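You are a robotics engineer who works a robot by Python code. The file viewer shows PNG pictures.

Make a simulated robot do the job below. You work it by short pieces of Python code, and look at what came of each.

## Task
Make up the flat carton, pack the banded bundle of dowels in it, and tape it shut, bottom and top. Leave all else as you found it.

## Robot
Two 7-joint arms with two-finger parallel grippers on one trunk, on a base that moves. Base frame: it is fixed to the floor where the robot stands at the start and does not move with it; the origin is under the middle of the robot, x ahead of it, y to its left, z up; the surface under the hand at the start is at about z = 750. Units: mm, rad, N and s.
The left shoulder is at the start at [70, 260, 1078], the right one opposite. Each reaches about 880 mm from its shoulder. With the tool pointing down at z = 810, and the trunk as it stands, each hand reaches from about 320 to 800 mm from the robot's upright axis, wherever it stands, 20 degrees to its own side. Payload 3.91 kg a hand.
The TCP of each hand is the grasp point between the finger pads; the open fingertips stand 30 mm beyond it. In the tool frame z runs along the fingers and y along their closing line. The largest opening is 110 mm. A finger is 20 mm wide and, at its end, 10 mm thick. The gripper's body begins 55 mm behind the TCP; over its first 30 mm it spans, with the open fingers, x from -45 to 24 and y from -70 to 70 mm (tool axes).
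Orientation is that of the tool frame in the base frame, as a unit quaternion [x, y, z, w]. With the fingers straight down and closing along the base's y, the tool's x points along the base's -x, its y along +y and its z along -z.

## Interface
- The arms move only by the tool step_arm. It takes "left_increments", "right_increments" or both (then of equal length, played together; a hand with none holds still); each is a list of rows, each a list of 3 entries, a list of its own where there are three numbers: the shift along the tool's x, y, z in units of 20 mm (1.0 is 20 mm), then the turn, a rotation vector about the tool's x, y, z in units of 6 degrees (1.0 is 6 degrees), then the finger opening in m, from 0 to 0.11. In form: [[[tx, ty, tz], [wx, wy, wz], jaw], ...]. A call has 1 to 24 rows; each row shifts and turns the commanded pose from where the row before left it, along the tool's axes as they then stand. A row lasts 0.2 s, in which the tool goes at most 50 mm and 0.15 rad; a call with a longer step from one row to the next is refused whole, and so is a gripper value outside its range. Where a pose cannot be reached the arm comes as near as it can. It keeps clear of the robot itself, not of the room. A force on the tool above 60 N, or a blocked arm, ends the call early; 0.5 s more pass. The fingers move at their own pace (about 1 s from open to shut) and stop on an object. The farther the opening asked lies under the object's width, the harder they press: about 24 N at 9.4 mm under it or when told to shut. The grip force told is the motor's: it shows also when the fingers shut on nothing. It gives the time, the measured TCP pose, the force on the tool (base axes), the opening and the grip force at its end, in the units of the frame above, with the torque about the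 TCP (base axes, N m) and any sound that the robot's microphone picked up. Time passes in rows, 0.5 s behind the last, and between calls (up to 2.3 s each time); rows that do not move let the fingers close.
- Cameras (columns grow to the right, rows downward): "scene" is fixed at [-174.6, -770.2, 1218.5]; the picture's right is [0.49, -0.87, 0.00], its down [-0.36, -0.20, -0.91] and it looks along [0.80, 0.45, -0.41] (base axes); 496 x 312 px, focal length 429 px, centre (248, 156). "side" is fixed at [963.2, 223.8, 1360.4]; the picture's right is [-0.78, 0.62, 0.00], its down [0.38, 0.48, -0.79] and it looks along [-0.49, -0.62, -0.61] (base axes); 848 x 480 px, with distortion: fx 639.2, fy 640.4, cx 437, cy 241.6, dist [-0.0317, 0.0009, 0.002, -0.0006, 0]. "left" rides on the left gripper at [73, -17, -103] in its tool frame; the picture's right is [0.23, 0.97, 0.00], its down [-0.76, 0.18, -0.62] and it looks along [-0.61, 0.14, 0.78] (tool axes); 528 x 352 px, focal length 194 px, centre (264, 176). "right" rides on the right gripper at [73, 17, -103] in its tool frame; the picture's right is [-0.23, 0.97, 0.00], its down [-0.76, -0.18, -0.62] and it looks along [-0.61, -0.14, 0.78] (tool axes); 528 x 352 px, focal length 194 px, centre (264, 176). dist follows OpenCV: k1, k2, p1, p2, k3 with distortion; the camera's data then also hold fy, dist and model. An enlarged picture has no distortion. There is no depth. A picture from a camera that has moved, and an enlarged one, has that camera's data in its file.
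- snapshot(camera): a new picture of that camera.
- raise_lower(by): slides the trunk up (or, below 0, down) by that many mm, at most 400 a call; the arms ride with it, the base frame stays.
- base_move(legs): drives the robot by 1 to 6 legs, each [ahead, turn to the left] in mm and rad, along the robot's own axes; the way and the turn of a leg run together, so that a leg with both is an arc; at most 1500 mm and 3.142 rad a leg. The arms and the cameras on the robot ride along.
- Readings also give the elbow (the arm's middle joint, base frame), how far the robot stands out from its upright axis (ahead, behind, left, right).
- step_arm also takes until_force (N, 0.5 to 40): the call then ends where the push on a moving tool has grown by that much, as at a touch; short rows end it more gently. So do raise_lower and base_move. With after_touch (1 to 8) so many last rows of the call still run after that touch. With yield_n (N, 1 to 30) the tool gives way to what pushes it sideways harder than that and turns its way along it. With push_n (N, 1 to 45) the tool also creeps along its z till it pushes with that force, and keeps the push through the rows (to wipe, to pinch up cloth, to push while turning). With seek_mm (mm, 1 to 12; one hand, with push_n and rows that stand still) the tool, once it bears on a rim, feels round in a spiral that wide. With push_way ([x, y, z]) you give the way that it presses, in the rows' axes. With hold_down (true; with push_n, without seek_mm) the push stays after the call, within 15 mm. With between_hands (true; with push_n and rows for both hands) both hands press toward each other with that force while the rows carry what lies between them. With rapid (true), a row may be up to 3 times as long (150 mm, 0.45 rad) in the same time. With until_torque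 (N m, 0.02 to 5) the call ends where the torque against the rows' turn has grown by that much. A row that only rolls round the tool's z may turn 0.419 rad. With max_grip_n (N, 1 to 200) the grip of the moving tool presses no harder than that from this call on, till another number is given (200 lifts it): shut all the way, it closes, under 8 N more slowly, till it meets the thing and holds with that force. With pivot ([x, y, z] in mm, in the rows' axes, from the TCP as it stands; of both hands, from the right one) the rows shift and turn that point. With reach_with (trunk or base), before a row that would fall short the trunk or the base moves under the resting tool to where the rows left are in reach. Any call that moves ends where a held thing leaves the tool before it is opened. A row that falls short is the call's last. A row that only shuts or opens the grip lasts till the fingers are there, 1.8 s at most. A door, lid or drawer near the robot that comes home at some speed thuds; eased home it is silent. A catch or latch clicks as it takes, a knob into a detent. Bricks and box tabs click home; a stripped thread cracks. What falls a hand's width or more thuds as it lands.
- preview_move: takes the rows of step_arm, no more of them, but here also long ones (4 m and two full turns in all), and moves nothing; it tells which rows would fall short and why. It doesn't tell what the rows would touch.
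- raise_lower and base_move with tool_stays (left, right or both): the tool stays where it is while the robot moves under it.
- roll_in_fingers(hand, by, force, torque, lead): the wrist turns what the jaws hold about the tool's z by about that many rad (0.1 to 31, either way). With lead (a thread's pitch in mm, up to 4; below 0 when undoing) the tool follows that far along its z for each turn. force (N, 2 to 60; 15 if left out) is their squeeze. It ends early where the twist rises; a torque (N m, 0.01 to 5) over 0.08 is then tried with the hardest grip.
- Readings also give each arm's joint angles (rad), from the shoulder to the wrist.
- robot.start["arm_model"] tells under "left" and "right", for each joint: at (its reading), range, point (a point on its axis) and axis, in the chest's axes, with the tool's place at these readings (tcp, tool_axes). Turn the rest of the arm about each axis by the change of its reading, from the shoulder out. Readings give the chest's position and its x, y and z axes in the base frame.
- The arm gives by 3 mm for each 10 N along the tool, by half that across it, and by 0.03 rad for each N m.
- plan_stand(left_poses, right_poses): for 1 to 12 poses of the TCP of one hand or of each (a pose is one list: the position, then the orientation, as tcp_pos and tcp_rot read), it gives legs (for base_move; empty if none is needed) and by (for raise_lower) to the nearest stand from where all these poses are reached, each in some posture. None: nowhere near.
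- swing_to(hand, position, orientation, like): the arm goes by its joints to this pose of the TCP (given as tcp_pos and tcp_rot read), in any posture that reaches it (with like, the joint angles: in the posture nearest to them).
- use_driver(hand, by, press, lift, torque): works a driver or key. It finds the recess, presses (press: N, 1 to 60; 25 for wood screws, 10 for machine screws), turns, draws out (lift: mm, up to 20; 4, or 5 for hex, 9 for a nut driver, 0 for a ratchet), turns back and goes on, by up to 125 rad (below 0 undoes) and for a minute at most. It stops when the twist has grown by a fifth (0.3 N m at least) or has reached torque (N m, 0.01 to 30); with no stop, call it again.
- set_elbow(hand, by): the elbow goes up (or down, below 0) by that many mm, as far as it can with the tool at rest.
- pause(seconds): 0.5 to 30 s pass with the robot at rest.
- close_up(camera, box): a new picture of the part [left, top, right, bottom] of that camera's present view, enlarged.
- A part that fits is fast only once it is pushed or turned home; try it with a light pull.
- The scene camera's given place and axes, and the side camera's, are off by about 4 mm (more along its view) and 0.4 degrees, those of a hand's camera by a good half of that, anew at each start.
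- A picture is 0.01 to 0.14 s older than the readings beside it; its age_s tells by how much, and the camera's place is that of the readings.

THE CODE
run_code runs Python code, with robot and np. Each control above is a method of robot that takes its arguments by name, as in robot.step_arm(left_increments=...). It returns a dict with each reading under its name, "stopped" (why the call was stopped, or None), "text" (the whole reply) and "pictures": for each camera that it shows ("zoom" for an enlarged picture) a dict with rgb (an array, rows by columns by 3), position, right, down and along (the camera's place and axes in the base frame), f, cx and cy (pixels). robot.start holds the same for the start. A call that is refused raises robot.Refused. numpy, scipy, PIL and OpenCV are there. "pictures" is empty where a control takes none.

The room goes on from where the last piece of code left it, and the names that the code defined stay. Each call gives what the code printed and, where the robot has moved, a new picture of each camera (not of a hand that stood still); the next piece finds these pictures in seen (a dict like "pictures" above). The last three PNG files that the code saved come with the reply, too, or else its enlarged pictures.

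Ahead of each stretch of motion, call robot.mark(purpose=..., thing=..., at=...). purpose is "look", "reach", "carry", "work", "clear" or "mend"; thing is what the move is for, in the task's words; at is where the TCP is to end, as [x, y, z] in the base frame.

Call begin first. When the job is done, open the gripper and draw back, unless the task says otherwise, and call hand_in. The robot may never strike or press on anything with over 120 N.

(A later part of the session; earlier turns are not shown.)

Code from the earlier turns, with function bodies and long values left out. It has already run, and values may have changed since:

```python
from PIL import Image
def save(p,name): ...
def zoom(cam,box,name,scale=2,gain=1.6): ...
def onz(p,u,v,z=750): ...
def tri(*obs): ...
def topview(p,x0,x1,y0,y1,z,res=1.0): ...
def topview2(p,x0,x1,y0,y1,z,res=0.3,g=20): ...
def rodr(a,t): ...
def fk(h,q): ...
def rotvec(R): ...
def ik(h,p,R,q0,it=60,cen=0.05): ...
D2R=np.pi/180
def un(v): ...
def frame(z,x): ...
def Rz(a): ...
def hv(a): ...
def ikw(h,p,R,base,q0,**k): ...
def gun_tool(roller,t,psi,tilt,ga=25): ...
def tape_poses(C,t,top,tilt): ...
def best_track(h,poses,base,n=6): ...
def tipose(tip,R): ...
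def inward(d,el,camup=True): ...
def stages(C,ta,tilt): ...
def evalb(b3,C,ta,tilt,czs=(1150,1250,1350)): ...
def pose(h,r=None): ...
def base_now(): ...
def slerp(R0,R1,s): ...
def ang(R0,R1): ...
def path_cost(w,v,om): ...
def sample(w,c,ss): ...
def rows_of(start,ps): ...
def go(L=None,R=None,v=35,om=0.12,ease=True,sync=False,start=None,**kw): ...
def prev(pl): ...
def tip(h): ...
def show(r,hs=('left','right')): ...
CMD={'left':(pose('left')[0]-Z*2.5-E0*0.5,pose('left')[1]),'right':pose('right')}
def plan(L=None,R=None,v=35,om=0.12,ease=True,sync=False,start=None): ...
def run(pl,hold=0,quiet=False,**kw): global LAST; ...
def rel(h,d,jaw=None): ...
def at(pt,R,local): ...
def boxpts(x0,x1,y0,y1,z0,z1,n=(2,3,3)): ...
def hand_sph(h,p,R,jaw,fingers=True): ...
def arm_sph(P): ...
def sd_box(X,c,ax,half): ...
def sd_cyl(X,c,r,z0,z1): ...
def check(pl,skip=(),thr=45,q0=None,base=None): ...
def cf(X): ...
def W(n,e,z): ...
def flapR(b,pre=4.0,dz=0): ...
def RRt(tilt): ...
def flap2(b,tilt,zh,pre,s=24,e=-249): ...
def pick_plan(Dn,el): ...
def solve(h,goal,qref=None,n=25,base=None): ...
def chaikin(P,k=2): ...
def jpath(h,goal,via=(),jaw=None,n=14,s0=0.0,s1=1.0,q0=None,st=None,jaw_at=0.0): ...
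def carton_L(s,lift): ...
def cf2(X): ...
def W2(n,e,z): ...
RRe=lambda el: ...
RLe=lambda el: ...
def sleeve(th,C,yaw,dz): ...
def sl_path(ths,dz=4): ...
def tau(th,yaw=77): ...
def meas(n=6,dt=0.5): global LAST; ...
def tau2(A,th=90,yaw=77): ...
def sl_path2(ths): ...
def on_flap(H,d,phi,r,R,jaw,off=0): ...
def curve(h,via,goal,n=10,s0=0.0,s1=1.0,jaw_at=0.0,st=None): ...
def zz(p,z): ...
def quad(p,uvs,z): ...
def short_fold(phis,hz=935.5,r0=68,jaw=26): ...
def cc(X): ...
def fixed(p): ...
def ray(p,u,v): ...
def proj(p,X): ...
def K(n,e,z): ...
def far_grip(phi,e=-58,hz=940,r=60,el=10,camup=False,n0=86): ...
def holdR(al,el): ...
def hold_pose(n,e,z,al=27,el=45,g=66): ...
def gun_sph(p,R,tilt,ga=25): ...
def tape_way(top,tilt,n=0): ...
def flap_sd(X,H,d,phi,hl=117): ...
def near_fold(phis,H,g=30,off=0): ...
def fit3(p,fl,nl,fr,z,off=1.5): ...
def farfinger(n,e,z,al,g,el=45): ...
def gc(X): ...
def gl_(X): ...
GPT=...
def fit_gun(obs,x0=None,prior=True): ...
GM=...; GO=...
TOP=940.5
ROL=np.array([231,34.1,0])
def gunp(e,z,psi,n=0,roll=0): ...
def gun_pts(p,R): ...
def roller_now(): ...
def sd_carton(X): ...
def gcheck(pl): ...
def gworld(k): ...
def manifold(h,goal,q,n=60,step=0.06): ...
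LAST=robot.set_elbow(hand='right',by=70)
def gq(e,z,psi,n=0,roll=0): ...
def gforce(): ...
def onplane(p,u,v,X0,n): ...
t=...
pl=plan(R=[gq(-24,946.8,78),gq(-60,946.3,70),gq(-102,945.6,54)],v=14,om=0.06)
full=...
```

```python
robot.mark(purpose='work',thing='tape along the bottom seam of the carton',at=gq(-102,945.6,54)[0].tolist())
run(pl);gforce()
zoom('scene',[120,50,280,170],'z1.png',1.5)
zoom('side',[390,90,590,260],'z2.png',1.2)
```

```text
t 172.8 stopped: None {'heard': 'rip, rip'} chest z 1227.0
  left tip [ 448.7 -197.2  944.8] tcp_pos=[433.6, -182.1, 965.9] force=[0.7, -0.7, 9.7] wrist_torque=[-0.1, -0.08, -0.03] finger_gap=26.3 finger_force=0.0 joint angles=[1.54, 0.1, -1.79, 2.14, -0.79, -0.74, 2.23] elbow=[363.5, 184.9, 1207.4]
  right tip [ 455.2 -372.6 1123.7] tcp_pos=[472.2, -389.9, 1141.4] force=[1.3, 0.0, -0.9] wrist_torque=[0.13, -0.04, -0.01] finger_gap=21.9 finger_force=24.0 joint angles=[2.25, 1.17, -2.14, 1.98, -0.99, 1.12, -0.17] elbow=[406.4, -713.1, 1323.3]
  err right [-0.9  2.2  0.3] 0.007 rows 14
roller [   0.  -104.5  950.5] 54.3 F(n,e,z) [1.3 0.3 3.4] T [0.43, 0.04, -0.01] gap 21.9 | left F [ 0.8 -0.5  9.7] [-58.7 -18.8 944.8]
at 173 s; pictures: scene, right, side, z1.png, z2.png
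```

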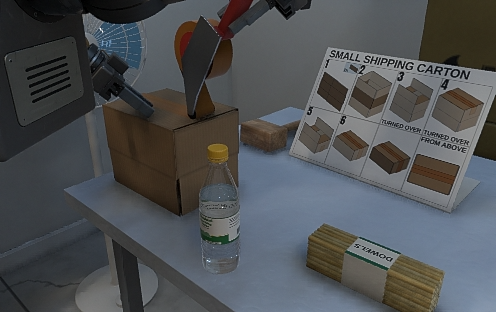

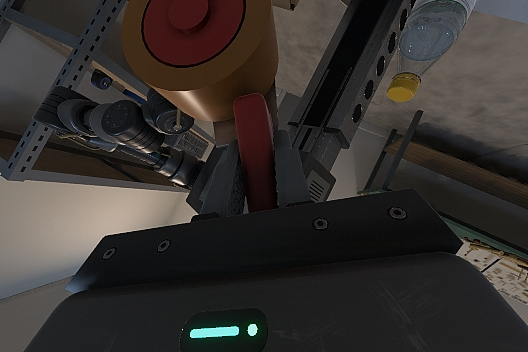

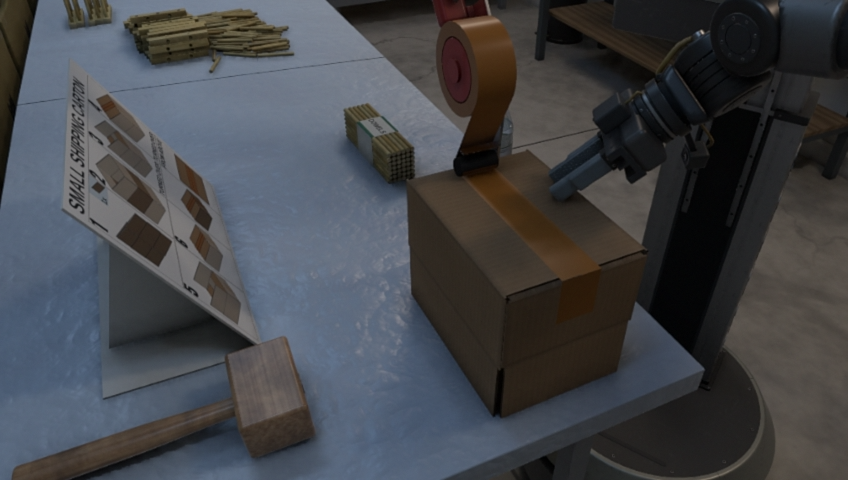

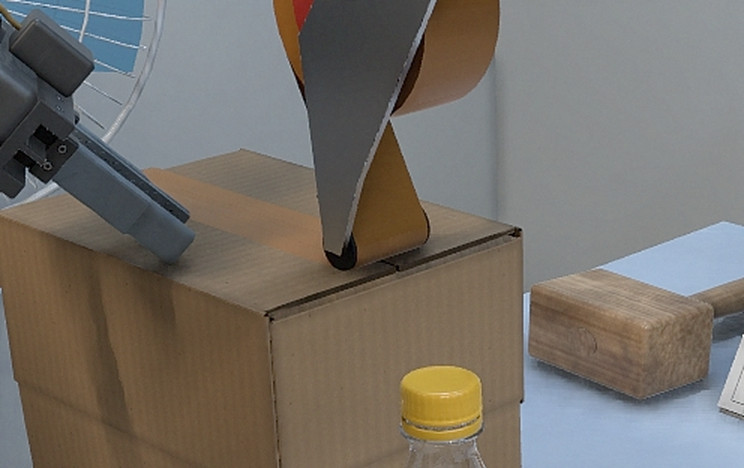

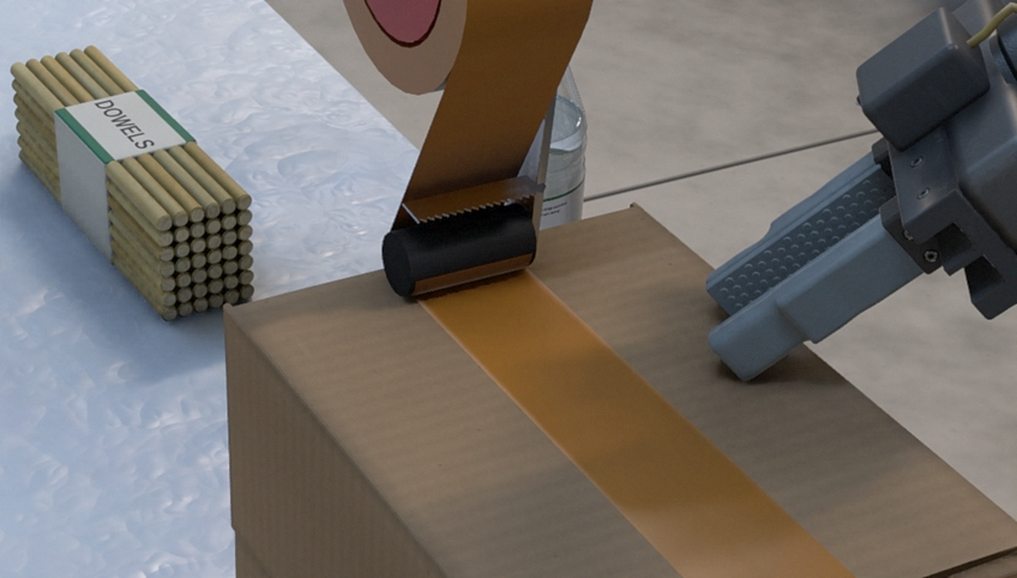

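```python
p1=zoom('scene',[160,85,250,150],'z1.png',2.2)
p2=zoom('side',[400,130,540,210],'z2.png',1.3)
p,R=pose('right')
for c in (26.9,-25.5):
    X=p+R@(GO+GM@[231,34.1,c]);print(c,cc(X),proj(p1,X),proj(p2,X))
for X in [K(-87.5,-122.5,937),K(87.5,-122.5,937),K(0,-118,940.5)]:print(proj(p1,X),proj(p2,X))
```

```text
26.9 [  26.9 -104.4  950.4] [610.9 238.5] [456.1 278.4]
-25.5 [ -25.5 -104.6  950.6] [403.7 302.2] [743.4 205.4]
[203.6 483.2] [1004.2  148.6]
[896.9 252.7] [ 63.1 382.3]
[557.3 336.8] [564.1 255.5]
at 173 s; pictures: z1.png, z2.png
```

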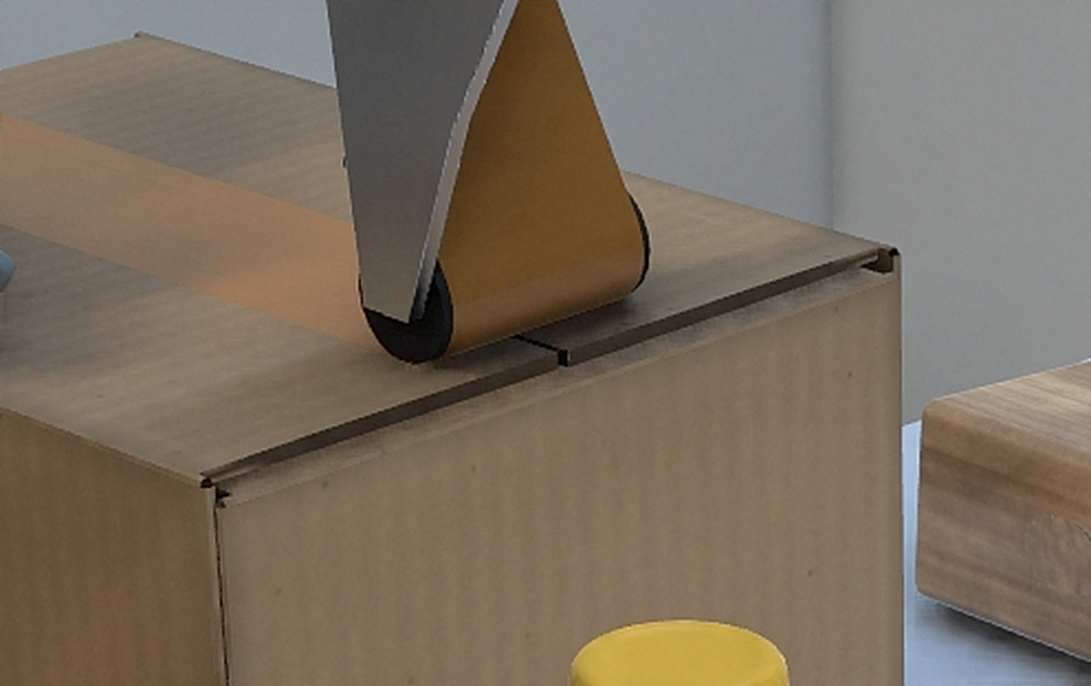

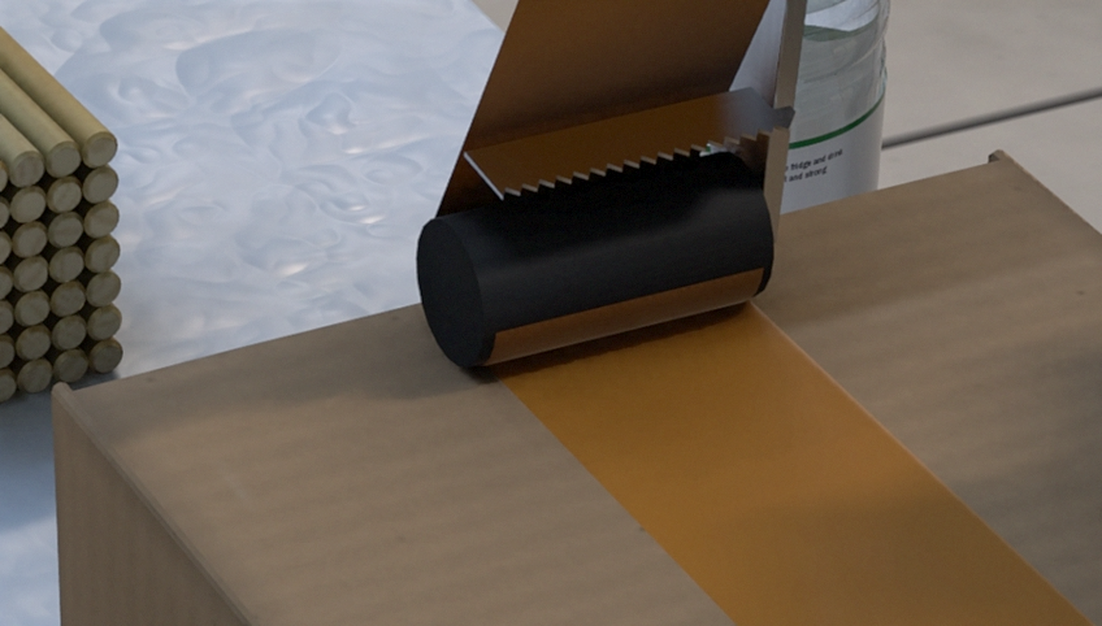

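```python
robot.mark(purpose='work',thing='tape over the edge and down the second end wall',at=gq(-126.5,880,32)[0].tolist())
pl=plan(R=[gq(-104,944.4,53),gq(-115,943.0,46),gq(-121,941.3,41),gq(-125.0,937,37),gq(-126.3,930,34),gq(-126.3,918,33)],v=8,om=0.05)
run(pl);gforce()
p1=zoom('scene',[150,70,270,170],'z1.png',2.0)
p2=zoom('side',[390,100,570,230],'z2.png',1.2)
```

```text
t 176.6 stopped: None  chest z 1225.8
  left tip [ 448.3 -197.3  944.8] tcp_pos=[433.1, -182.3, 965.9] force=[-0.8, -0.5, 9.9] wrist_torque=[-0.15, -0.06, 0.03] finger_gap=26.3 finger_force=0.1 joint angles=[1.54, 0.1, -1.79, 2.14, -0.79, -0.74, 2.23] elbow=[363.5, 184.9, 1207.4]
  right tip [ 437.4 -451.  1057.9] tcp_pos=[453.1, -474.1, 1068.9] force=[-1.1, 0.2, 5.9] wrist_torque=[1.37, -0.14, 0.16] finger_gap=24.8 finger_force=23.6 joint angles=[2.02, 1.46, -2.14, 1.9, -1.1, 1.18, -0.82] elbow=[341.6, -769.4, 1241.1]
  err right [-0.5  1.8  3.1] 0.042 rows 17
roller [  -0.6 -122.6  932.6] 30.7 F(n,e,z) [-1.1 -0.1 10.2] T [1.75, 0.23, 0.16] gap 24.8 | left F [-0.7 -0.7  9.9] [-59.1 -19.1 944.8]
at 177 s; pictures: scene, right, side, z1.png, z2.png
```

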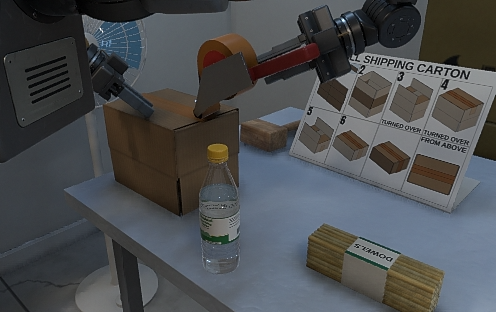

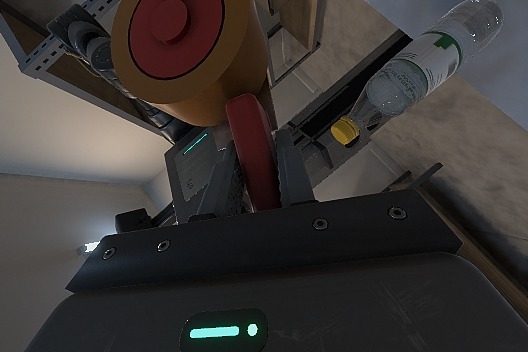

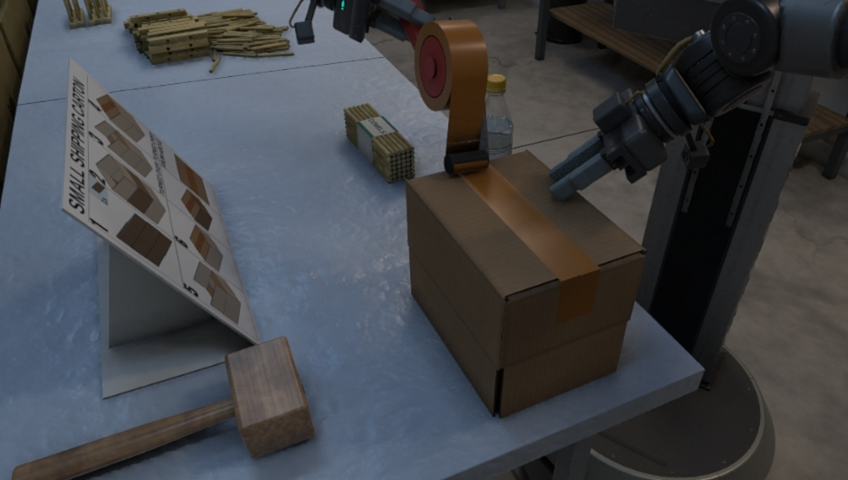

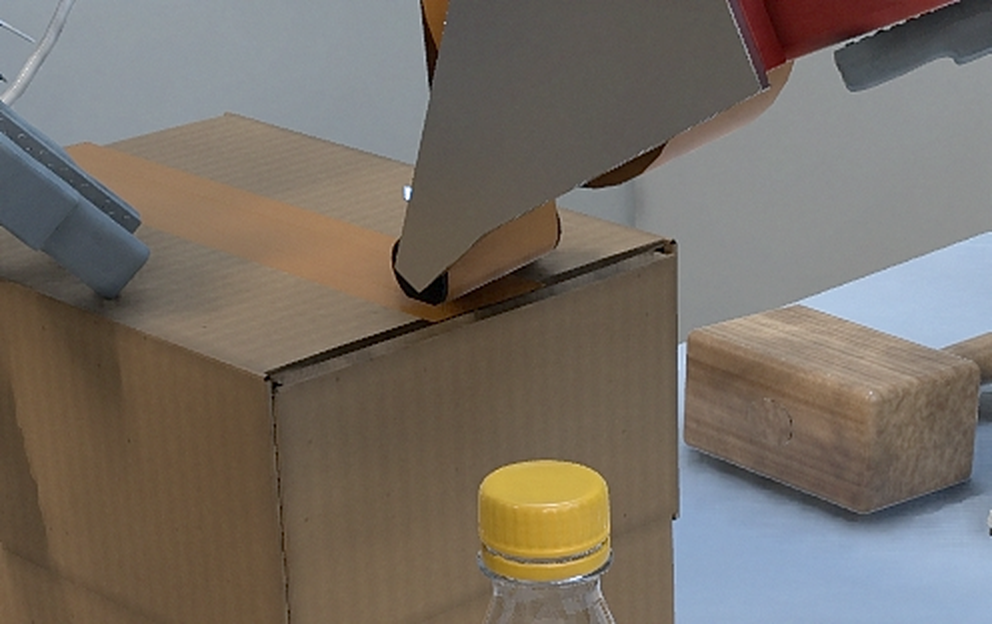

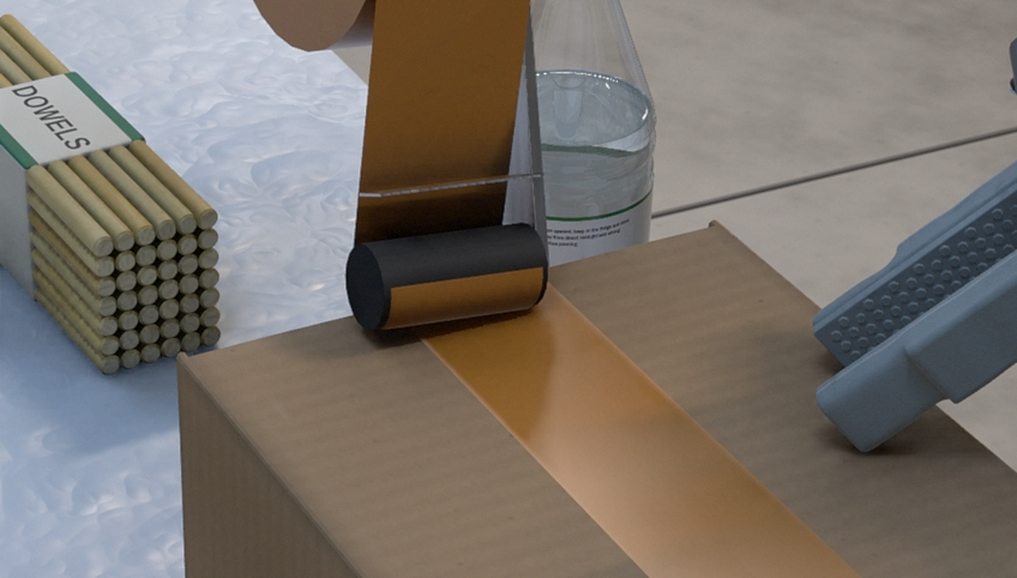

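```python
robot.mark(purpose='mend',thing='tape gun, ease the roller at the edge',at=gq(-118,942.5,34)[0].tolist())
pl=plan(R=[gq(-118,942.5,34)],v=10,om=0.05)
run(pl);gforce()
p1=zoom('scene',[160,85,250,150],'z1.png',2.2)
p2=zoom('side',[400,130,540,210],'z2.png',1.3)
p,R=pose('right')
for c in (26.9,-25.5):
    X=p+R@(GO+GM@[231,34.1,c]);print(c,cc(X),proj(p1,X),proj(p2,X))
```

```text
t 178.1 stopped: None  chest z 1225.8
  left tip [ 448.7 -197.3  944.8] tcp_pos=[433.6, -182.2, 965.9] force=[-0.6, -0.2, 10.1] wrist_torque=[-0.18, -0.04, -0.01] finger_gap=26.3 finger_force=0.0 joint angles=[1.54, 0.1, -1.79, 2.15, -0.79, -0.74, 2.23] elbow=[363.5, 184.9, 1207.4]
  right tip [ 440.7 -440.6 1081.1] tcp_pos=[456.4, -463.1, 1093.3] force=[1.1, 0.2, 0.0] wrist_torque=[0.31, -0.03, -0.04] finger_gap=22.4 finger_force=23.8 joint angles=[2.06, 1.44, -2.07, 1.94, -1.12, 1.17, -0.69] elbow=[345.3, -763.8, 1250.5]
  err right [0.3 2.3 0.2] 0.003 rows 5
roller [   1.9 -119.3  947.7] 34.0 F(n,e,z) [1.  0.4 4.2] T [0.69, 0.09, -0.04] gap 22.4 | left F [-0.5 -0.3 10.1] [-58.7 -18.9 944.8]
26.9 [  28.8 -119.2  947.7] [671.5 266.1] [404.3 252.8]
-25.5 [ -23.6 -119.3  947.6] [465.2 332.6] [688.7 182.6]
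at 178 s; pictures: scene, right, side, z1.png, z2.png
```

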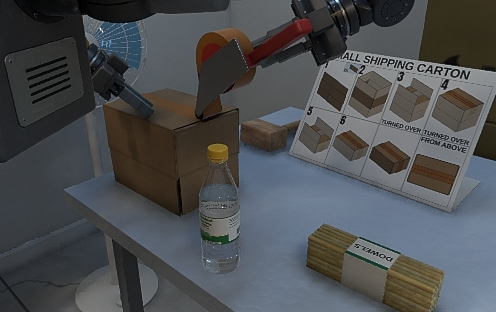

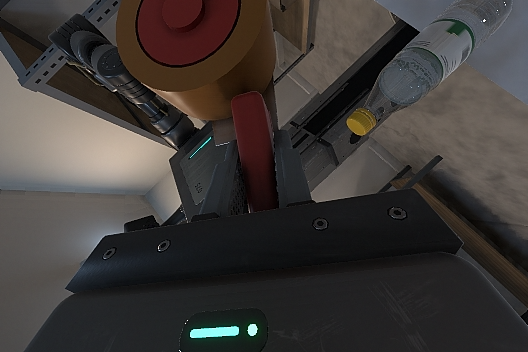

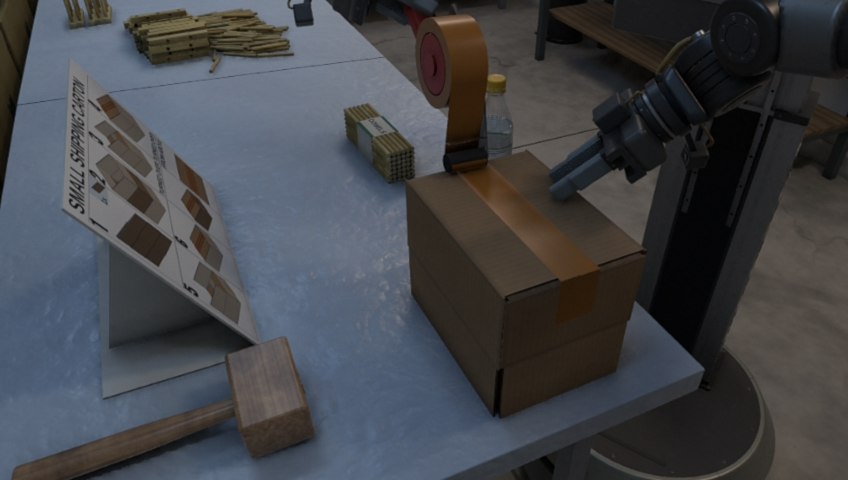

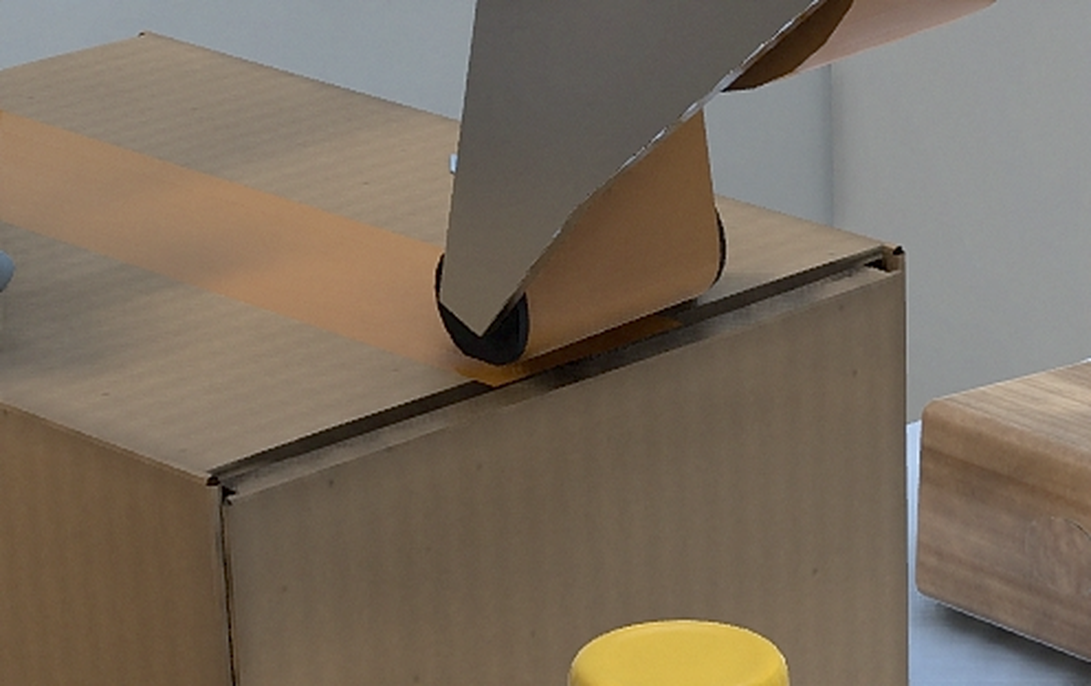

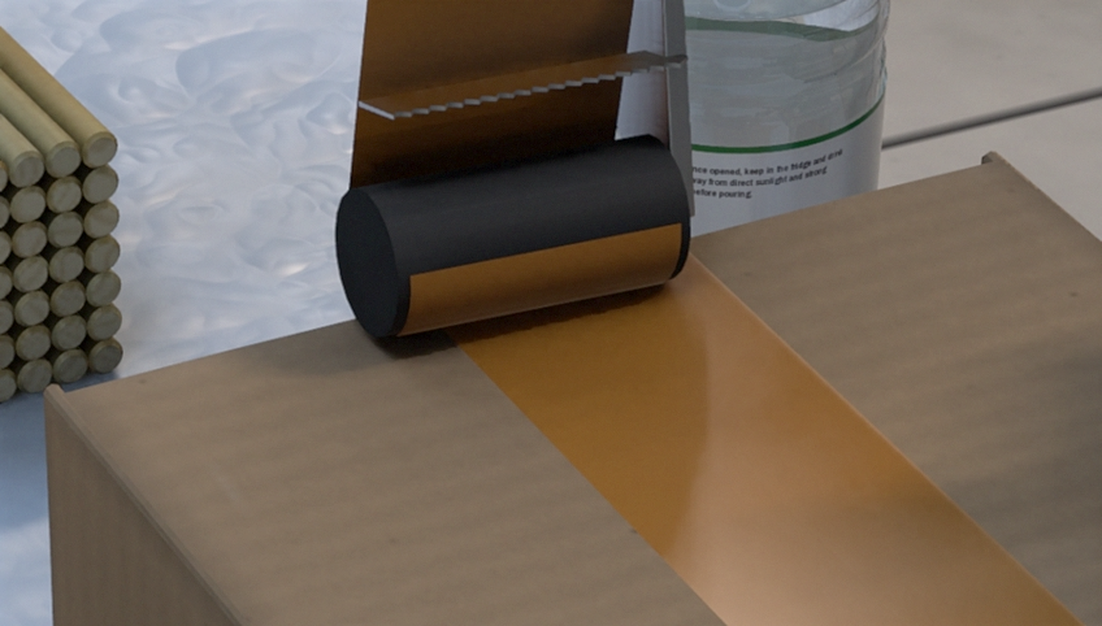

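```python
from scipy.optimize import least_squares
from scipy.spatial.transform import Rotation as Rot
p,R=pose('right')
def f_(x):
    dR=Rot.from_rotvec(x[:3]).as_matrix()
    A=p+R@(dR@(GO+GM@[231,34.1,26.9])+x[3:]);B=p+R@(dR@(GO+GM@[231,34.1,-25.5])+x[3:])
    return np.r_[(proj(p2,A)-[370+4,263-13])/6,(proj(p1,B)-[481,305-4])/5.5,x[:3]/0.06,x[3:]/1.0]
s=least_squares(f_,np.zeros(6));print(np.round(GM.T@s.x[:3]/D2R,2).tolist(),s.x[3:],s.fun)
dR=Rot.from_rotvec(s.x[:3]).as_matrix()
print(cc(p+R@(dR@(GO+GM@ROL)+s.x[3:])))
print('corners',cc(tri((p1,213,483),(p2,992,155))[0]),cc(tri((p1,899,252),(p2,52,388))[0]))
print('seam end',cc(onz(p1,566,350,939)), 'tape edges',cc(onz(p2,720,622,939.5)),cc(onz(p2,1085,622,939.5)))
pr=zoom('right',[130,0,330,220],'z3.png',1.6)
print(proj(pr,gworld('hub')),proj(pr,p+R@(dR@(GO+GM@GPT['hub'])+s.x[3:])))
```

```text
[-0.11, 1.9, 1.32] [ 0.1 -0.  -0. ] [-0.3 -0.3 -0.4  0.3  0.3  0.6 -0.3  0.1 -0.  -0. ]
[   9.1 -115.8  951.2]
corners [ -85.2 -122.3  936.4] [  89.4 -121.7  936.7]
seam end [  -1.  -121.4  939. ] tape edges [ 27.7 -16.3 939.5] [-21.    6.8 939.5]
[334.8  36.7] [318.7  30.5]
at 178 s; pictures: z3.png
```

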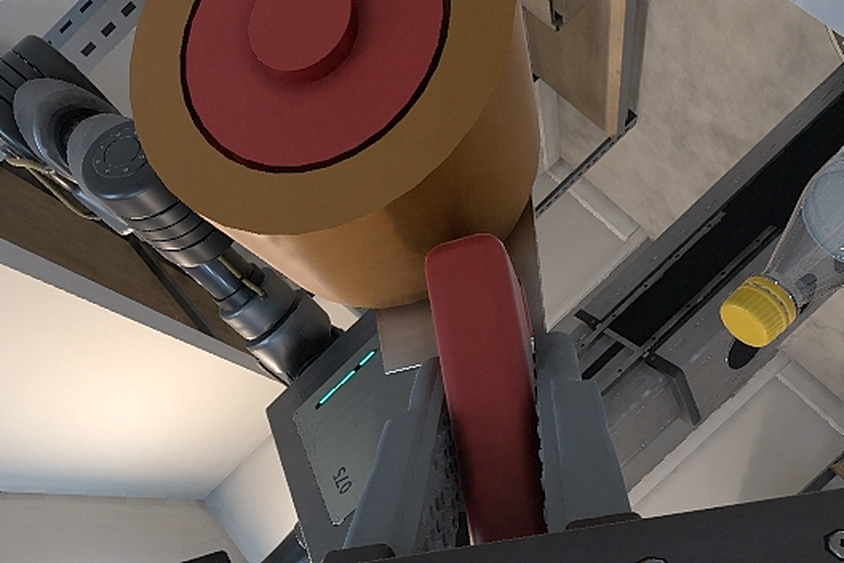

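```python
dRb=Rot.from_rotvec(GM[:,1]*1.9*D2R).as_matrix()
GO_old,GM_old=GO.copy(),GM.copy()
GO=dRb@GO;GM=dRb@GM
print(roller_now())
robot.mark(purpose='work',thing='tape over the edge and down the second end wall',at=gq(-126.5,880,32)[0].tolist())
pl=plan(R=[gq(-120,946,34,n=2),gq(-126,943.5,33),gq(-131,938,32),gq(-131.5,931,32),gq(-127,925,32),gq(-126.5,918,32)],v=7,om=0.05)
run(pl);gforce()
p1=zoom('scene',[160,85,250,150],'z1.png',2.2)
p2=zoom('side',[400,130,540,210],'z2.png',1.3)
p,R=pose('right')
for c in (26.9,-25.5):
    X=p+R@(GO+GM@[231,34.1,c]);print(c,cc(X),proj(p1,X),proj(p2,X))
```

```text
(array([   8.9, -119.2,  947.6]), np.float64(34.0))
t 180.0 stopped: None  chest z 1226.7
  left tip [ 446.1 -196.4  945.8] tcp_pos=[430.9, -181.6, 967.0] force=[0.5, 7.9, 11.2] wrist_torque=[0.03, -0.06, 0.07] finger_gap=25.0 finger_force=0.0 joint angles=[1.54, 0.1, -1.8, 2.14, -0.8, -0.73, 2.24] elbow=[363.5, 184.3, 1209.7]
  right tip [ 433.1 -460.5 1058. ] tcp_pos=[449.8, -483.2, 1068.4] force=[-3.9, -21.3, 19.2] wrist_torque=[1.18, 0.01, 0.23] finger_gap=23.7 finger_force=23.6 joint angles=[2.0, 1.43, -2.13, 1.86, -1.18, 1.22, -0.92] elbow=[352.9, -760.8, 1244.4]
  err right [-3.2 -4.7  5.4] 0.033 rows 8
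roller [  -3.1 -131.5  933.1] 30.4 F(n,e,z) [  1.  -21.6  23.4] T [1.54, 0.33, 0.23] gap 23.7 | left F [-1.3  7.8 11.2] [-61.5 -18.7 945.8]
26.9 [  23.8 -131.2  932.8] [698.8 360.6] [397.7 290.8]
-25.5 [ -28.6 -131.8  933.4] [494.1 428.9] [674.5 217. ]
at 180 s; pictures: scene, right, side, z1.png, z2.png
```

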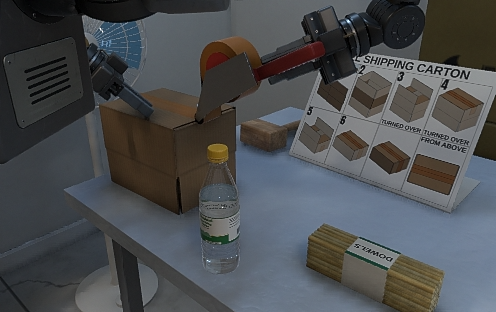

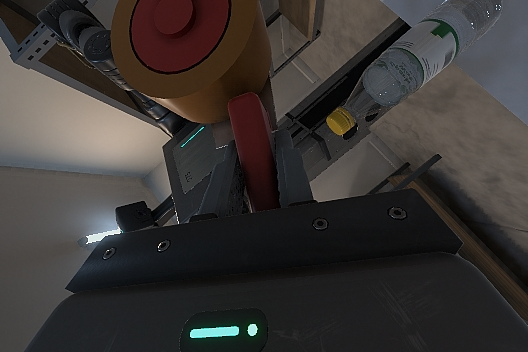

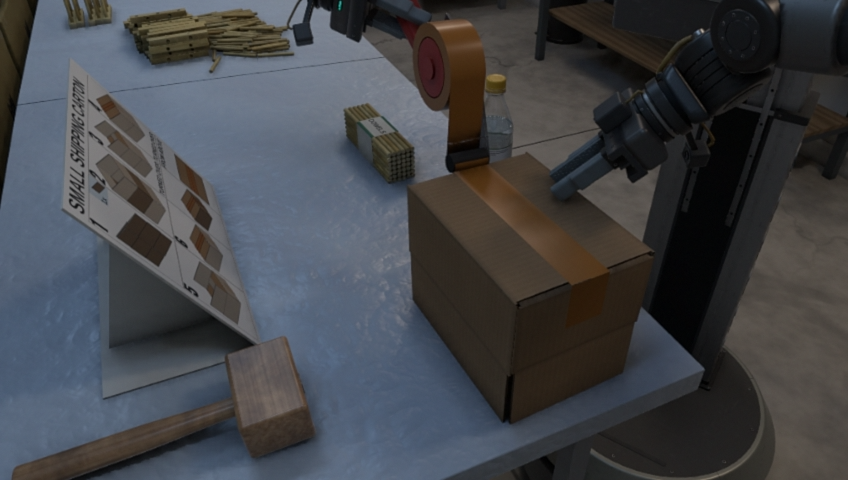

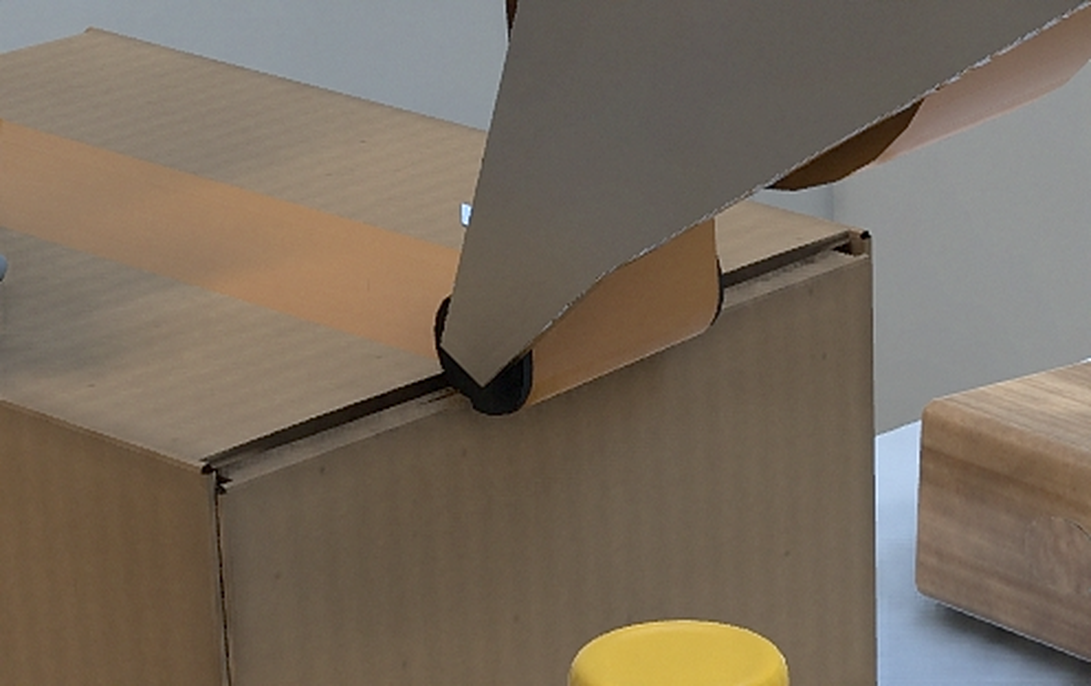

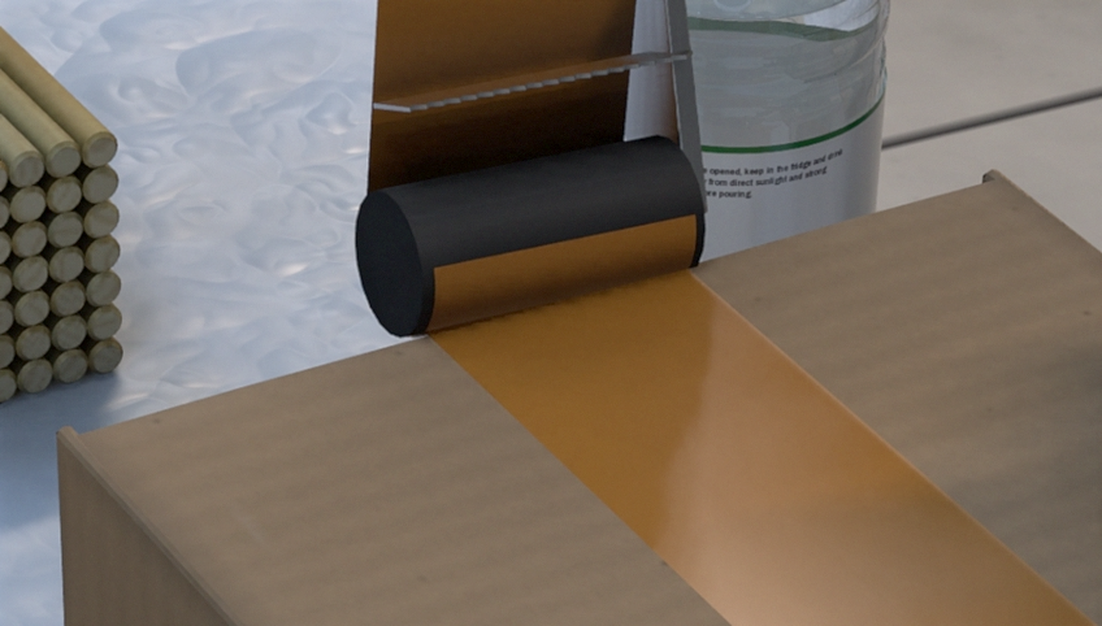

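```python
def fitroll(pA,uvA,pB,uvB):
    p,R=pose('right')
    def f_(x):
        dR=Rot.from_rotvec(x[:3]).as_matrix()
        A=p+R@(dR@(GO+GM@[231,34.1,26.9])+x[3:]);B=p+R@(dR@(GO+GM@[231,34.1,-25.5])+x[3:])
        return np.r_[(proj(pA,A)-uvA)/6,(proj(pB,B)-uvB)/5.5,x[:3]/0.06,x[3:]/1.0]
    s=least_squares(f_,np.zeros(6));dR=Rot.from_rotvec(s.x[:3]).as_matrix()
    print('rot(a,b,c)',np.round(GM.T@s.x[:3]/D2R,2).tolist(),s.x[3:],s.fun[:4],'roller',cc(p+R@(dR@(GO+GM@ROL)+s.x[3:])))
    return s.x
fitroll(p2,[392+4,264-13],p1,[484,354-4])
ps=zoom('side',[385,130,685,430],'z1.png',1.6)
pc=zoom('scene',[90,75,250,225],'z2.png',2.4)
print(ps['rgb'].shape,pc['rgb'].shape)
```

```text
rot(a,b,c) [-2.09, 1.21, 4.15] [-0.2 -0.1 -0.4] [-0.5  0.2 -0.7  0.2] roller [   2.4 -122.4  945.5]
(482, 848, 3) (312, 496, 3)
at 180 s; pictures: z1.png, z2.png
```

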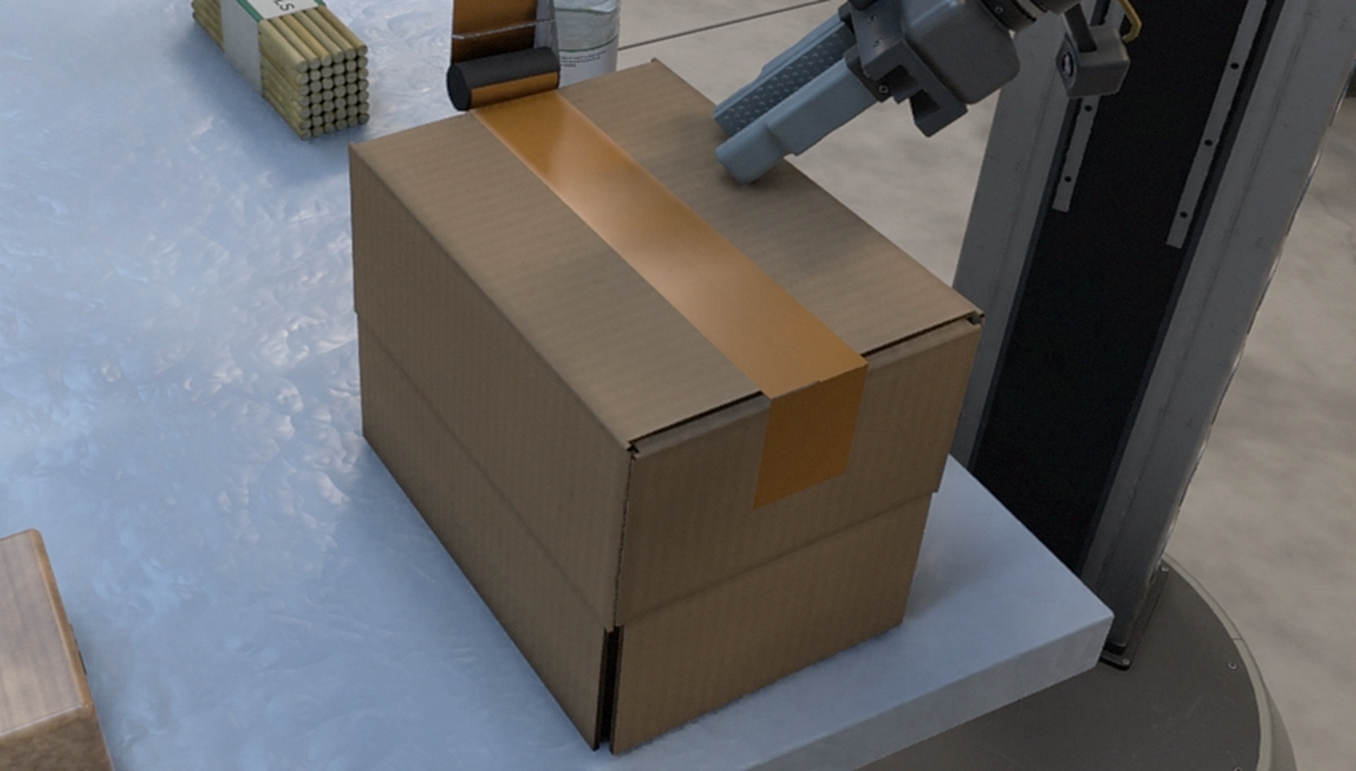

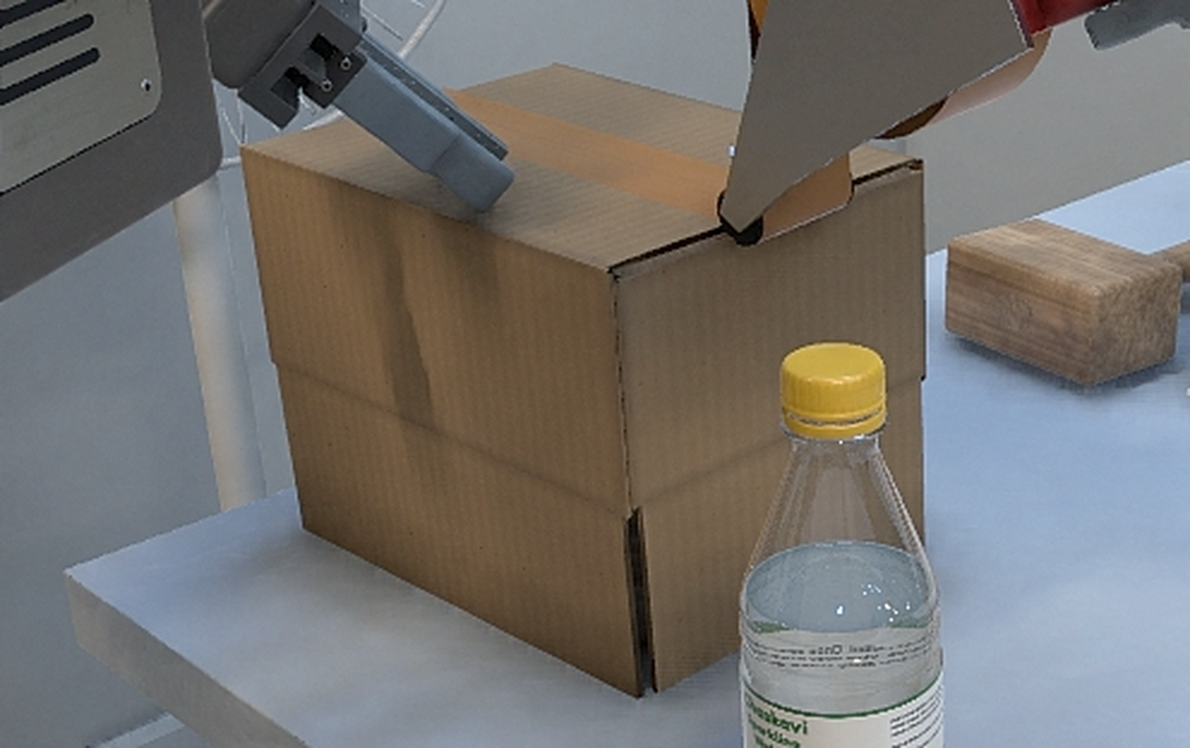

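```python
fit3(ps,(631,446),(982,315),(353,145),937.5)
robot.mark(purpose='mend',thing='tape gun, free the roller from the edge',at=gq(-135,920,32)[0].tolist())
pl=plan(R=[gq(-134.5,929,32),gq(-135.5,925,32),gq(-135,920,32)],v=8,om=0.05)
run(pl);gforce()
p1=zoom('scene',[160,85,250,150],'z1.png',2.2)
p2=zoom('side',[400,130,540,210],'z2.png',1.3)
ps=zoom('side',[385,130,685,430],'z3.png',1.6)
p,R=pose('right')
for c in (26.9,-25.5):
    X=p+R@(GO+GM@[231,34.1,c]);print(c,cc(X),proj(p1,X),proj(p2,X))
```

```text
centre [ 513.4 -183.7    0. ] rel [1.2 9.  0. ] yaw 79.7 theta 89.1 L 237.0 W 172.4
t 181.5 stopped: None  chest z 1225.8
  left tip [ 449.5 -195.8  945.8] tcp_pos=[434.4, -180.8, 966.9] force=[0.1, 3.3, 12.4] wrist_torque=[0.01, -0.09, 0.08] finger_gap=25.2 finger_force=0.0 joint angles=[1.54, 0.1, -1.79, 2.14, -0.8, -0.74, 2.24] elbow=[365.3, 187.2, 1209.9]
  right tip [ 433.6 -461.4 1053.1] tcp_pos=[450.1, -483.7, 1064.6] force=[0.0, -0.6, -4.2] wrist_torque=[-0.39, 0.06, 0.01] finger_gap=22.1 finger_force=24.0 joint angles=[2.0, 1.44, -2.12, 1.87, -1.22, 1.19, -0.91] elbow=[347.5, -761.9, 1244.8]
  err right [-1.   3.1 -0.4] 0.019 rows 5
roller [  -0.  -138.4  921.6] 33.1 F(n,e,z) [ 0.1 -0.6  0. ] T [-0.01, 0.02, 0.01] gap 22.1 | left F [-0.7  3.2 12.4] [-58.3 -17.3 945.8]
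26.9 [  26.9 -138.3  921.5] [738.3 421. ] [361.3 333.1]
-25.5 [ -25.5 -138.4  921.7] [534.1 493.4] [636.6 263. ]
at 181 s; pictures: scene, right, side, z1.png, z2.png, z3.png
```

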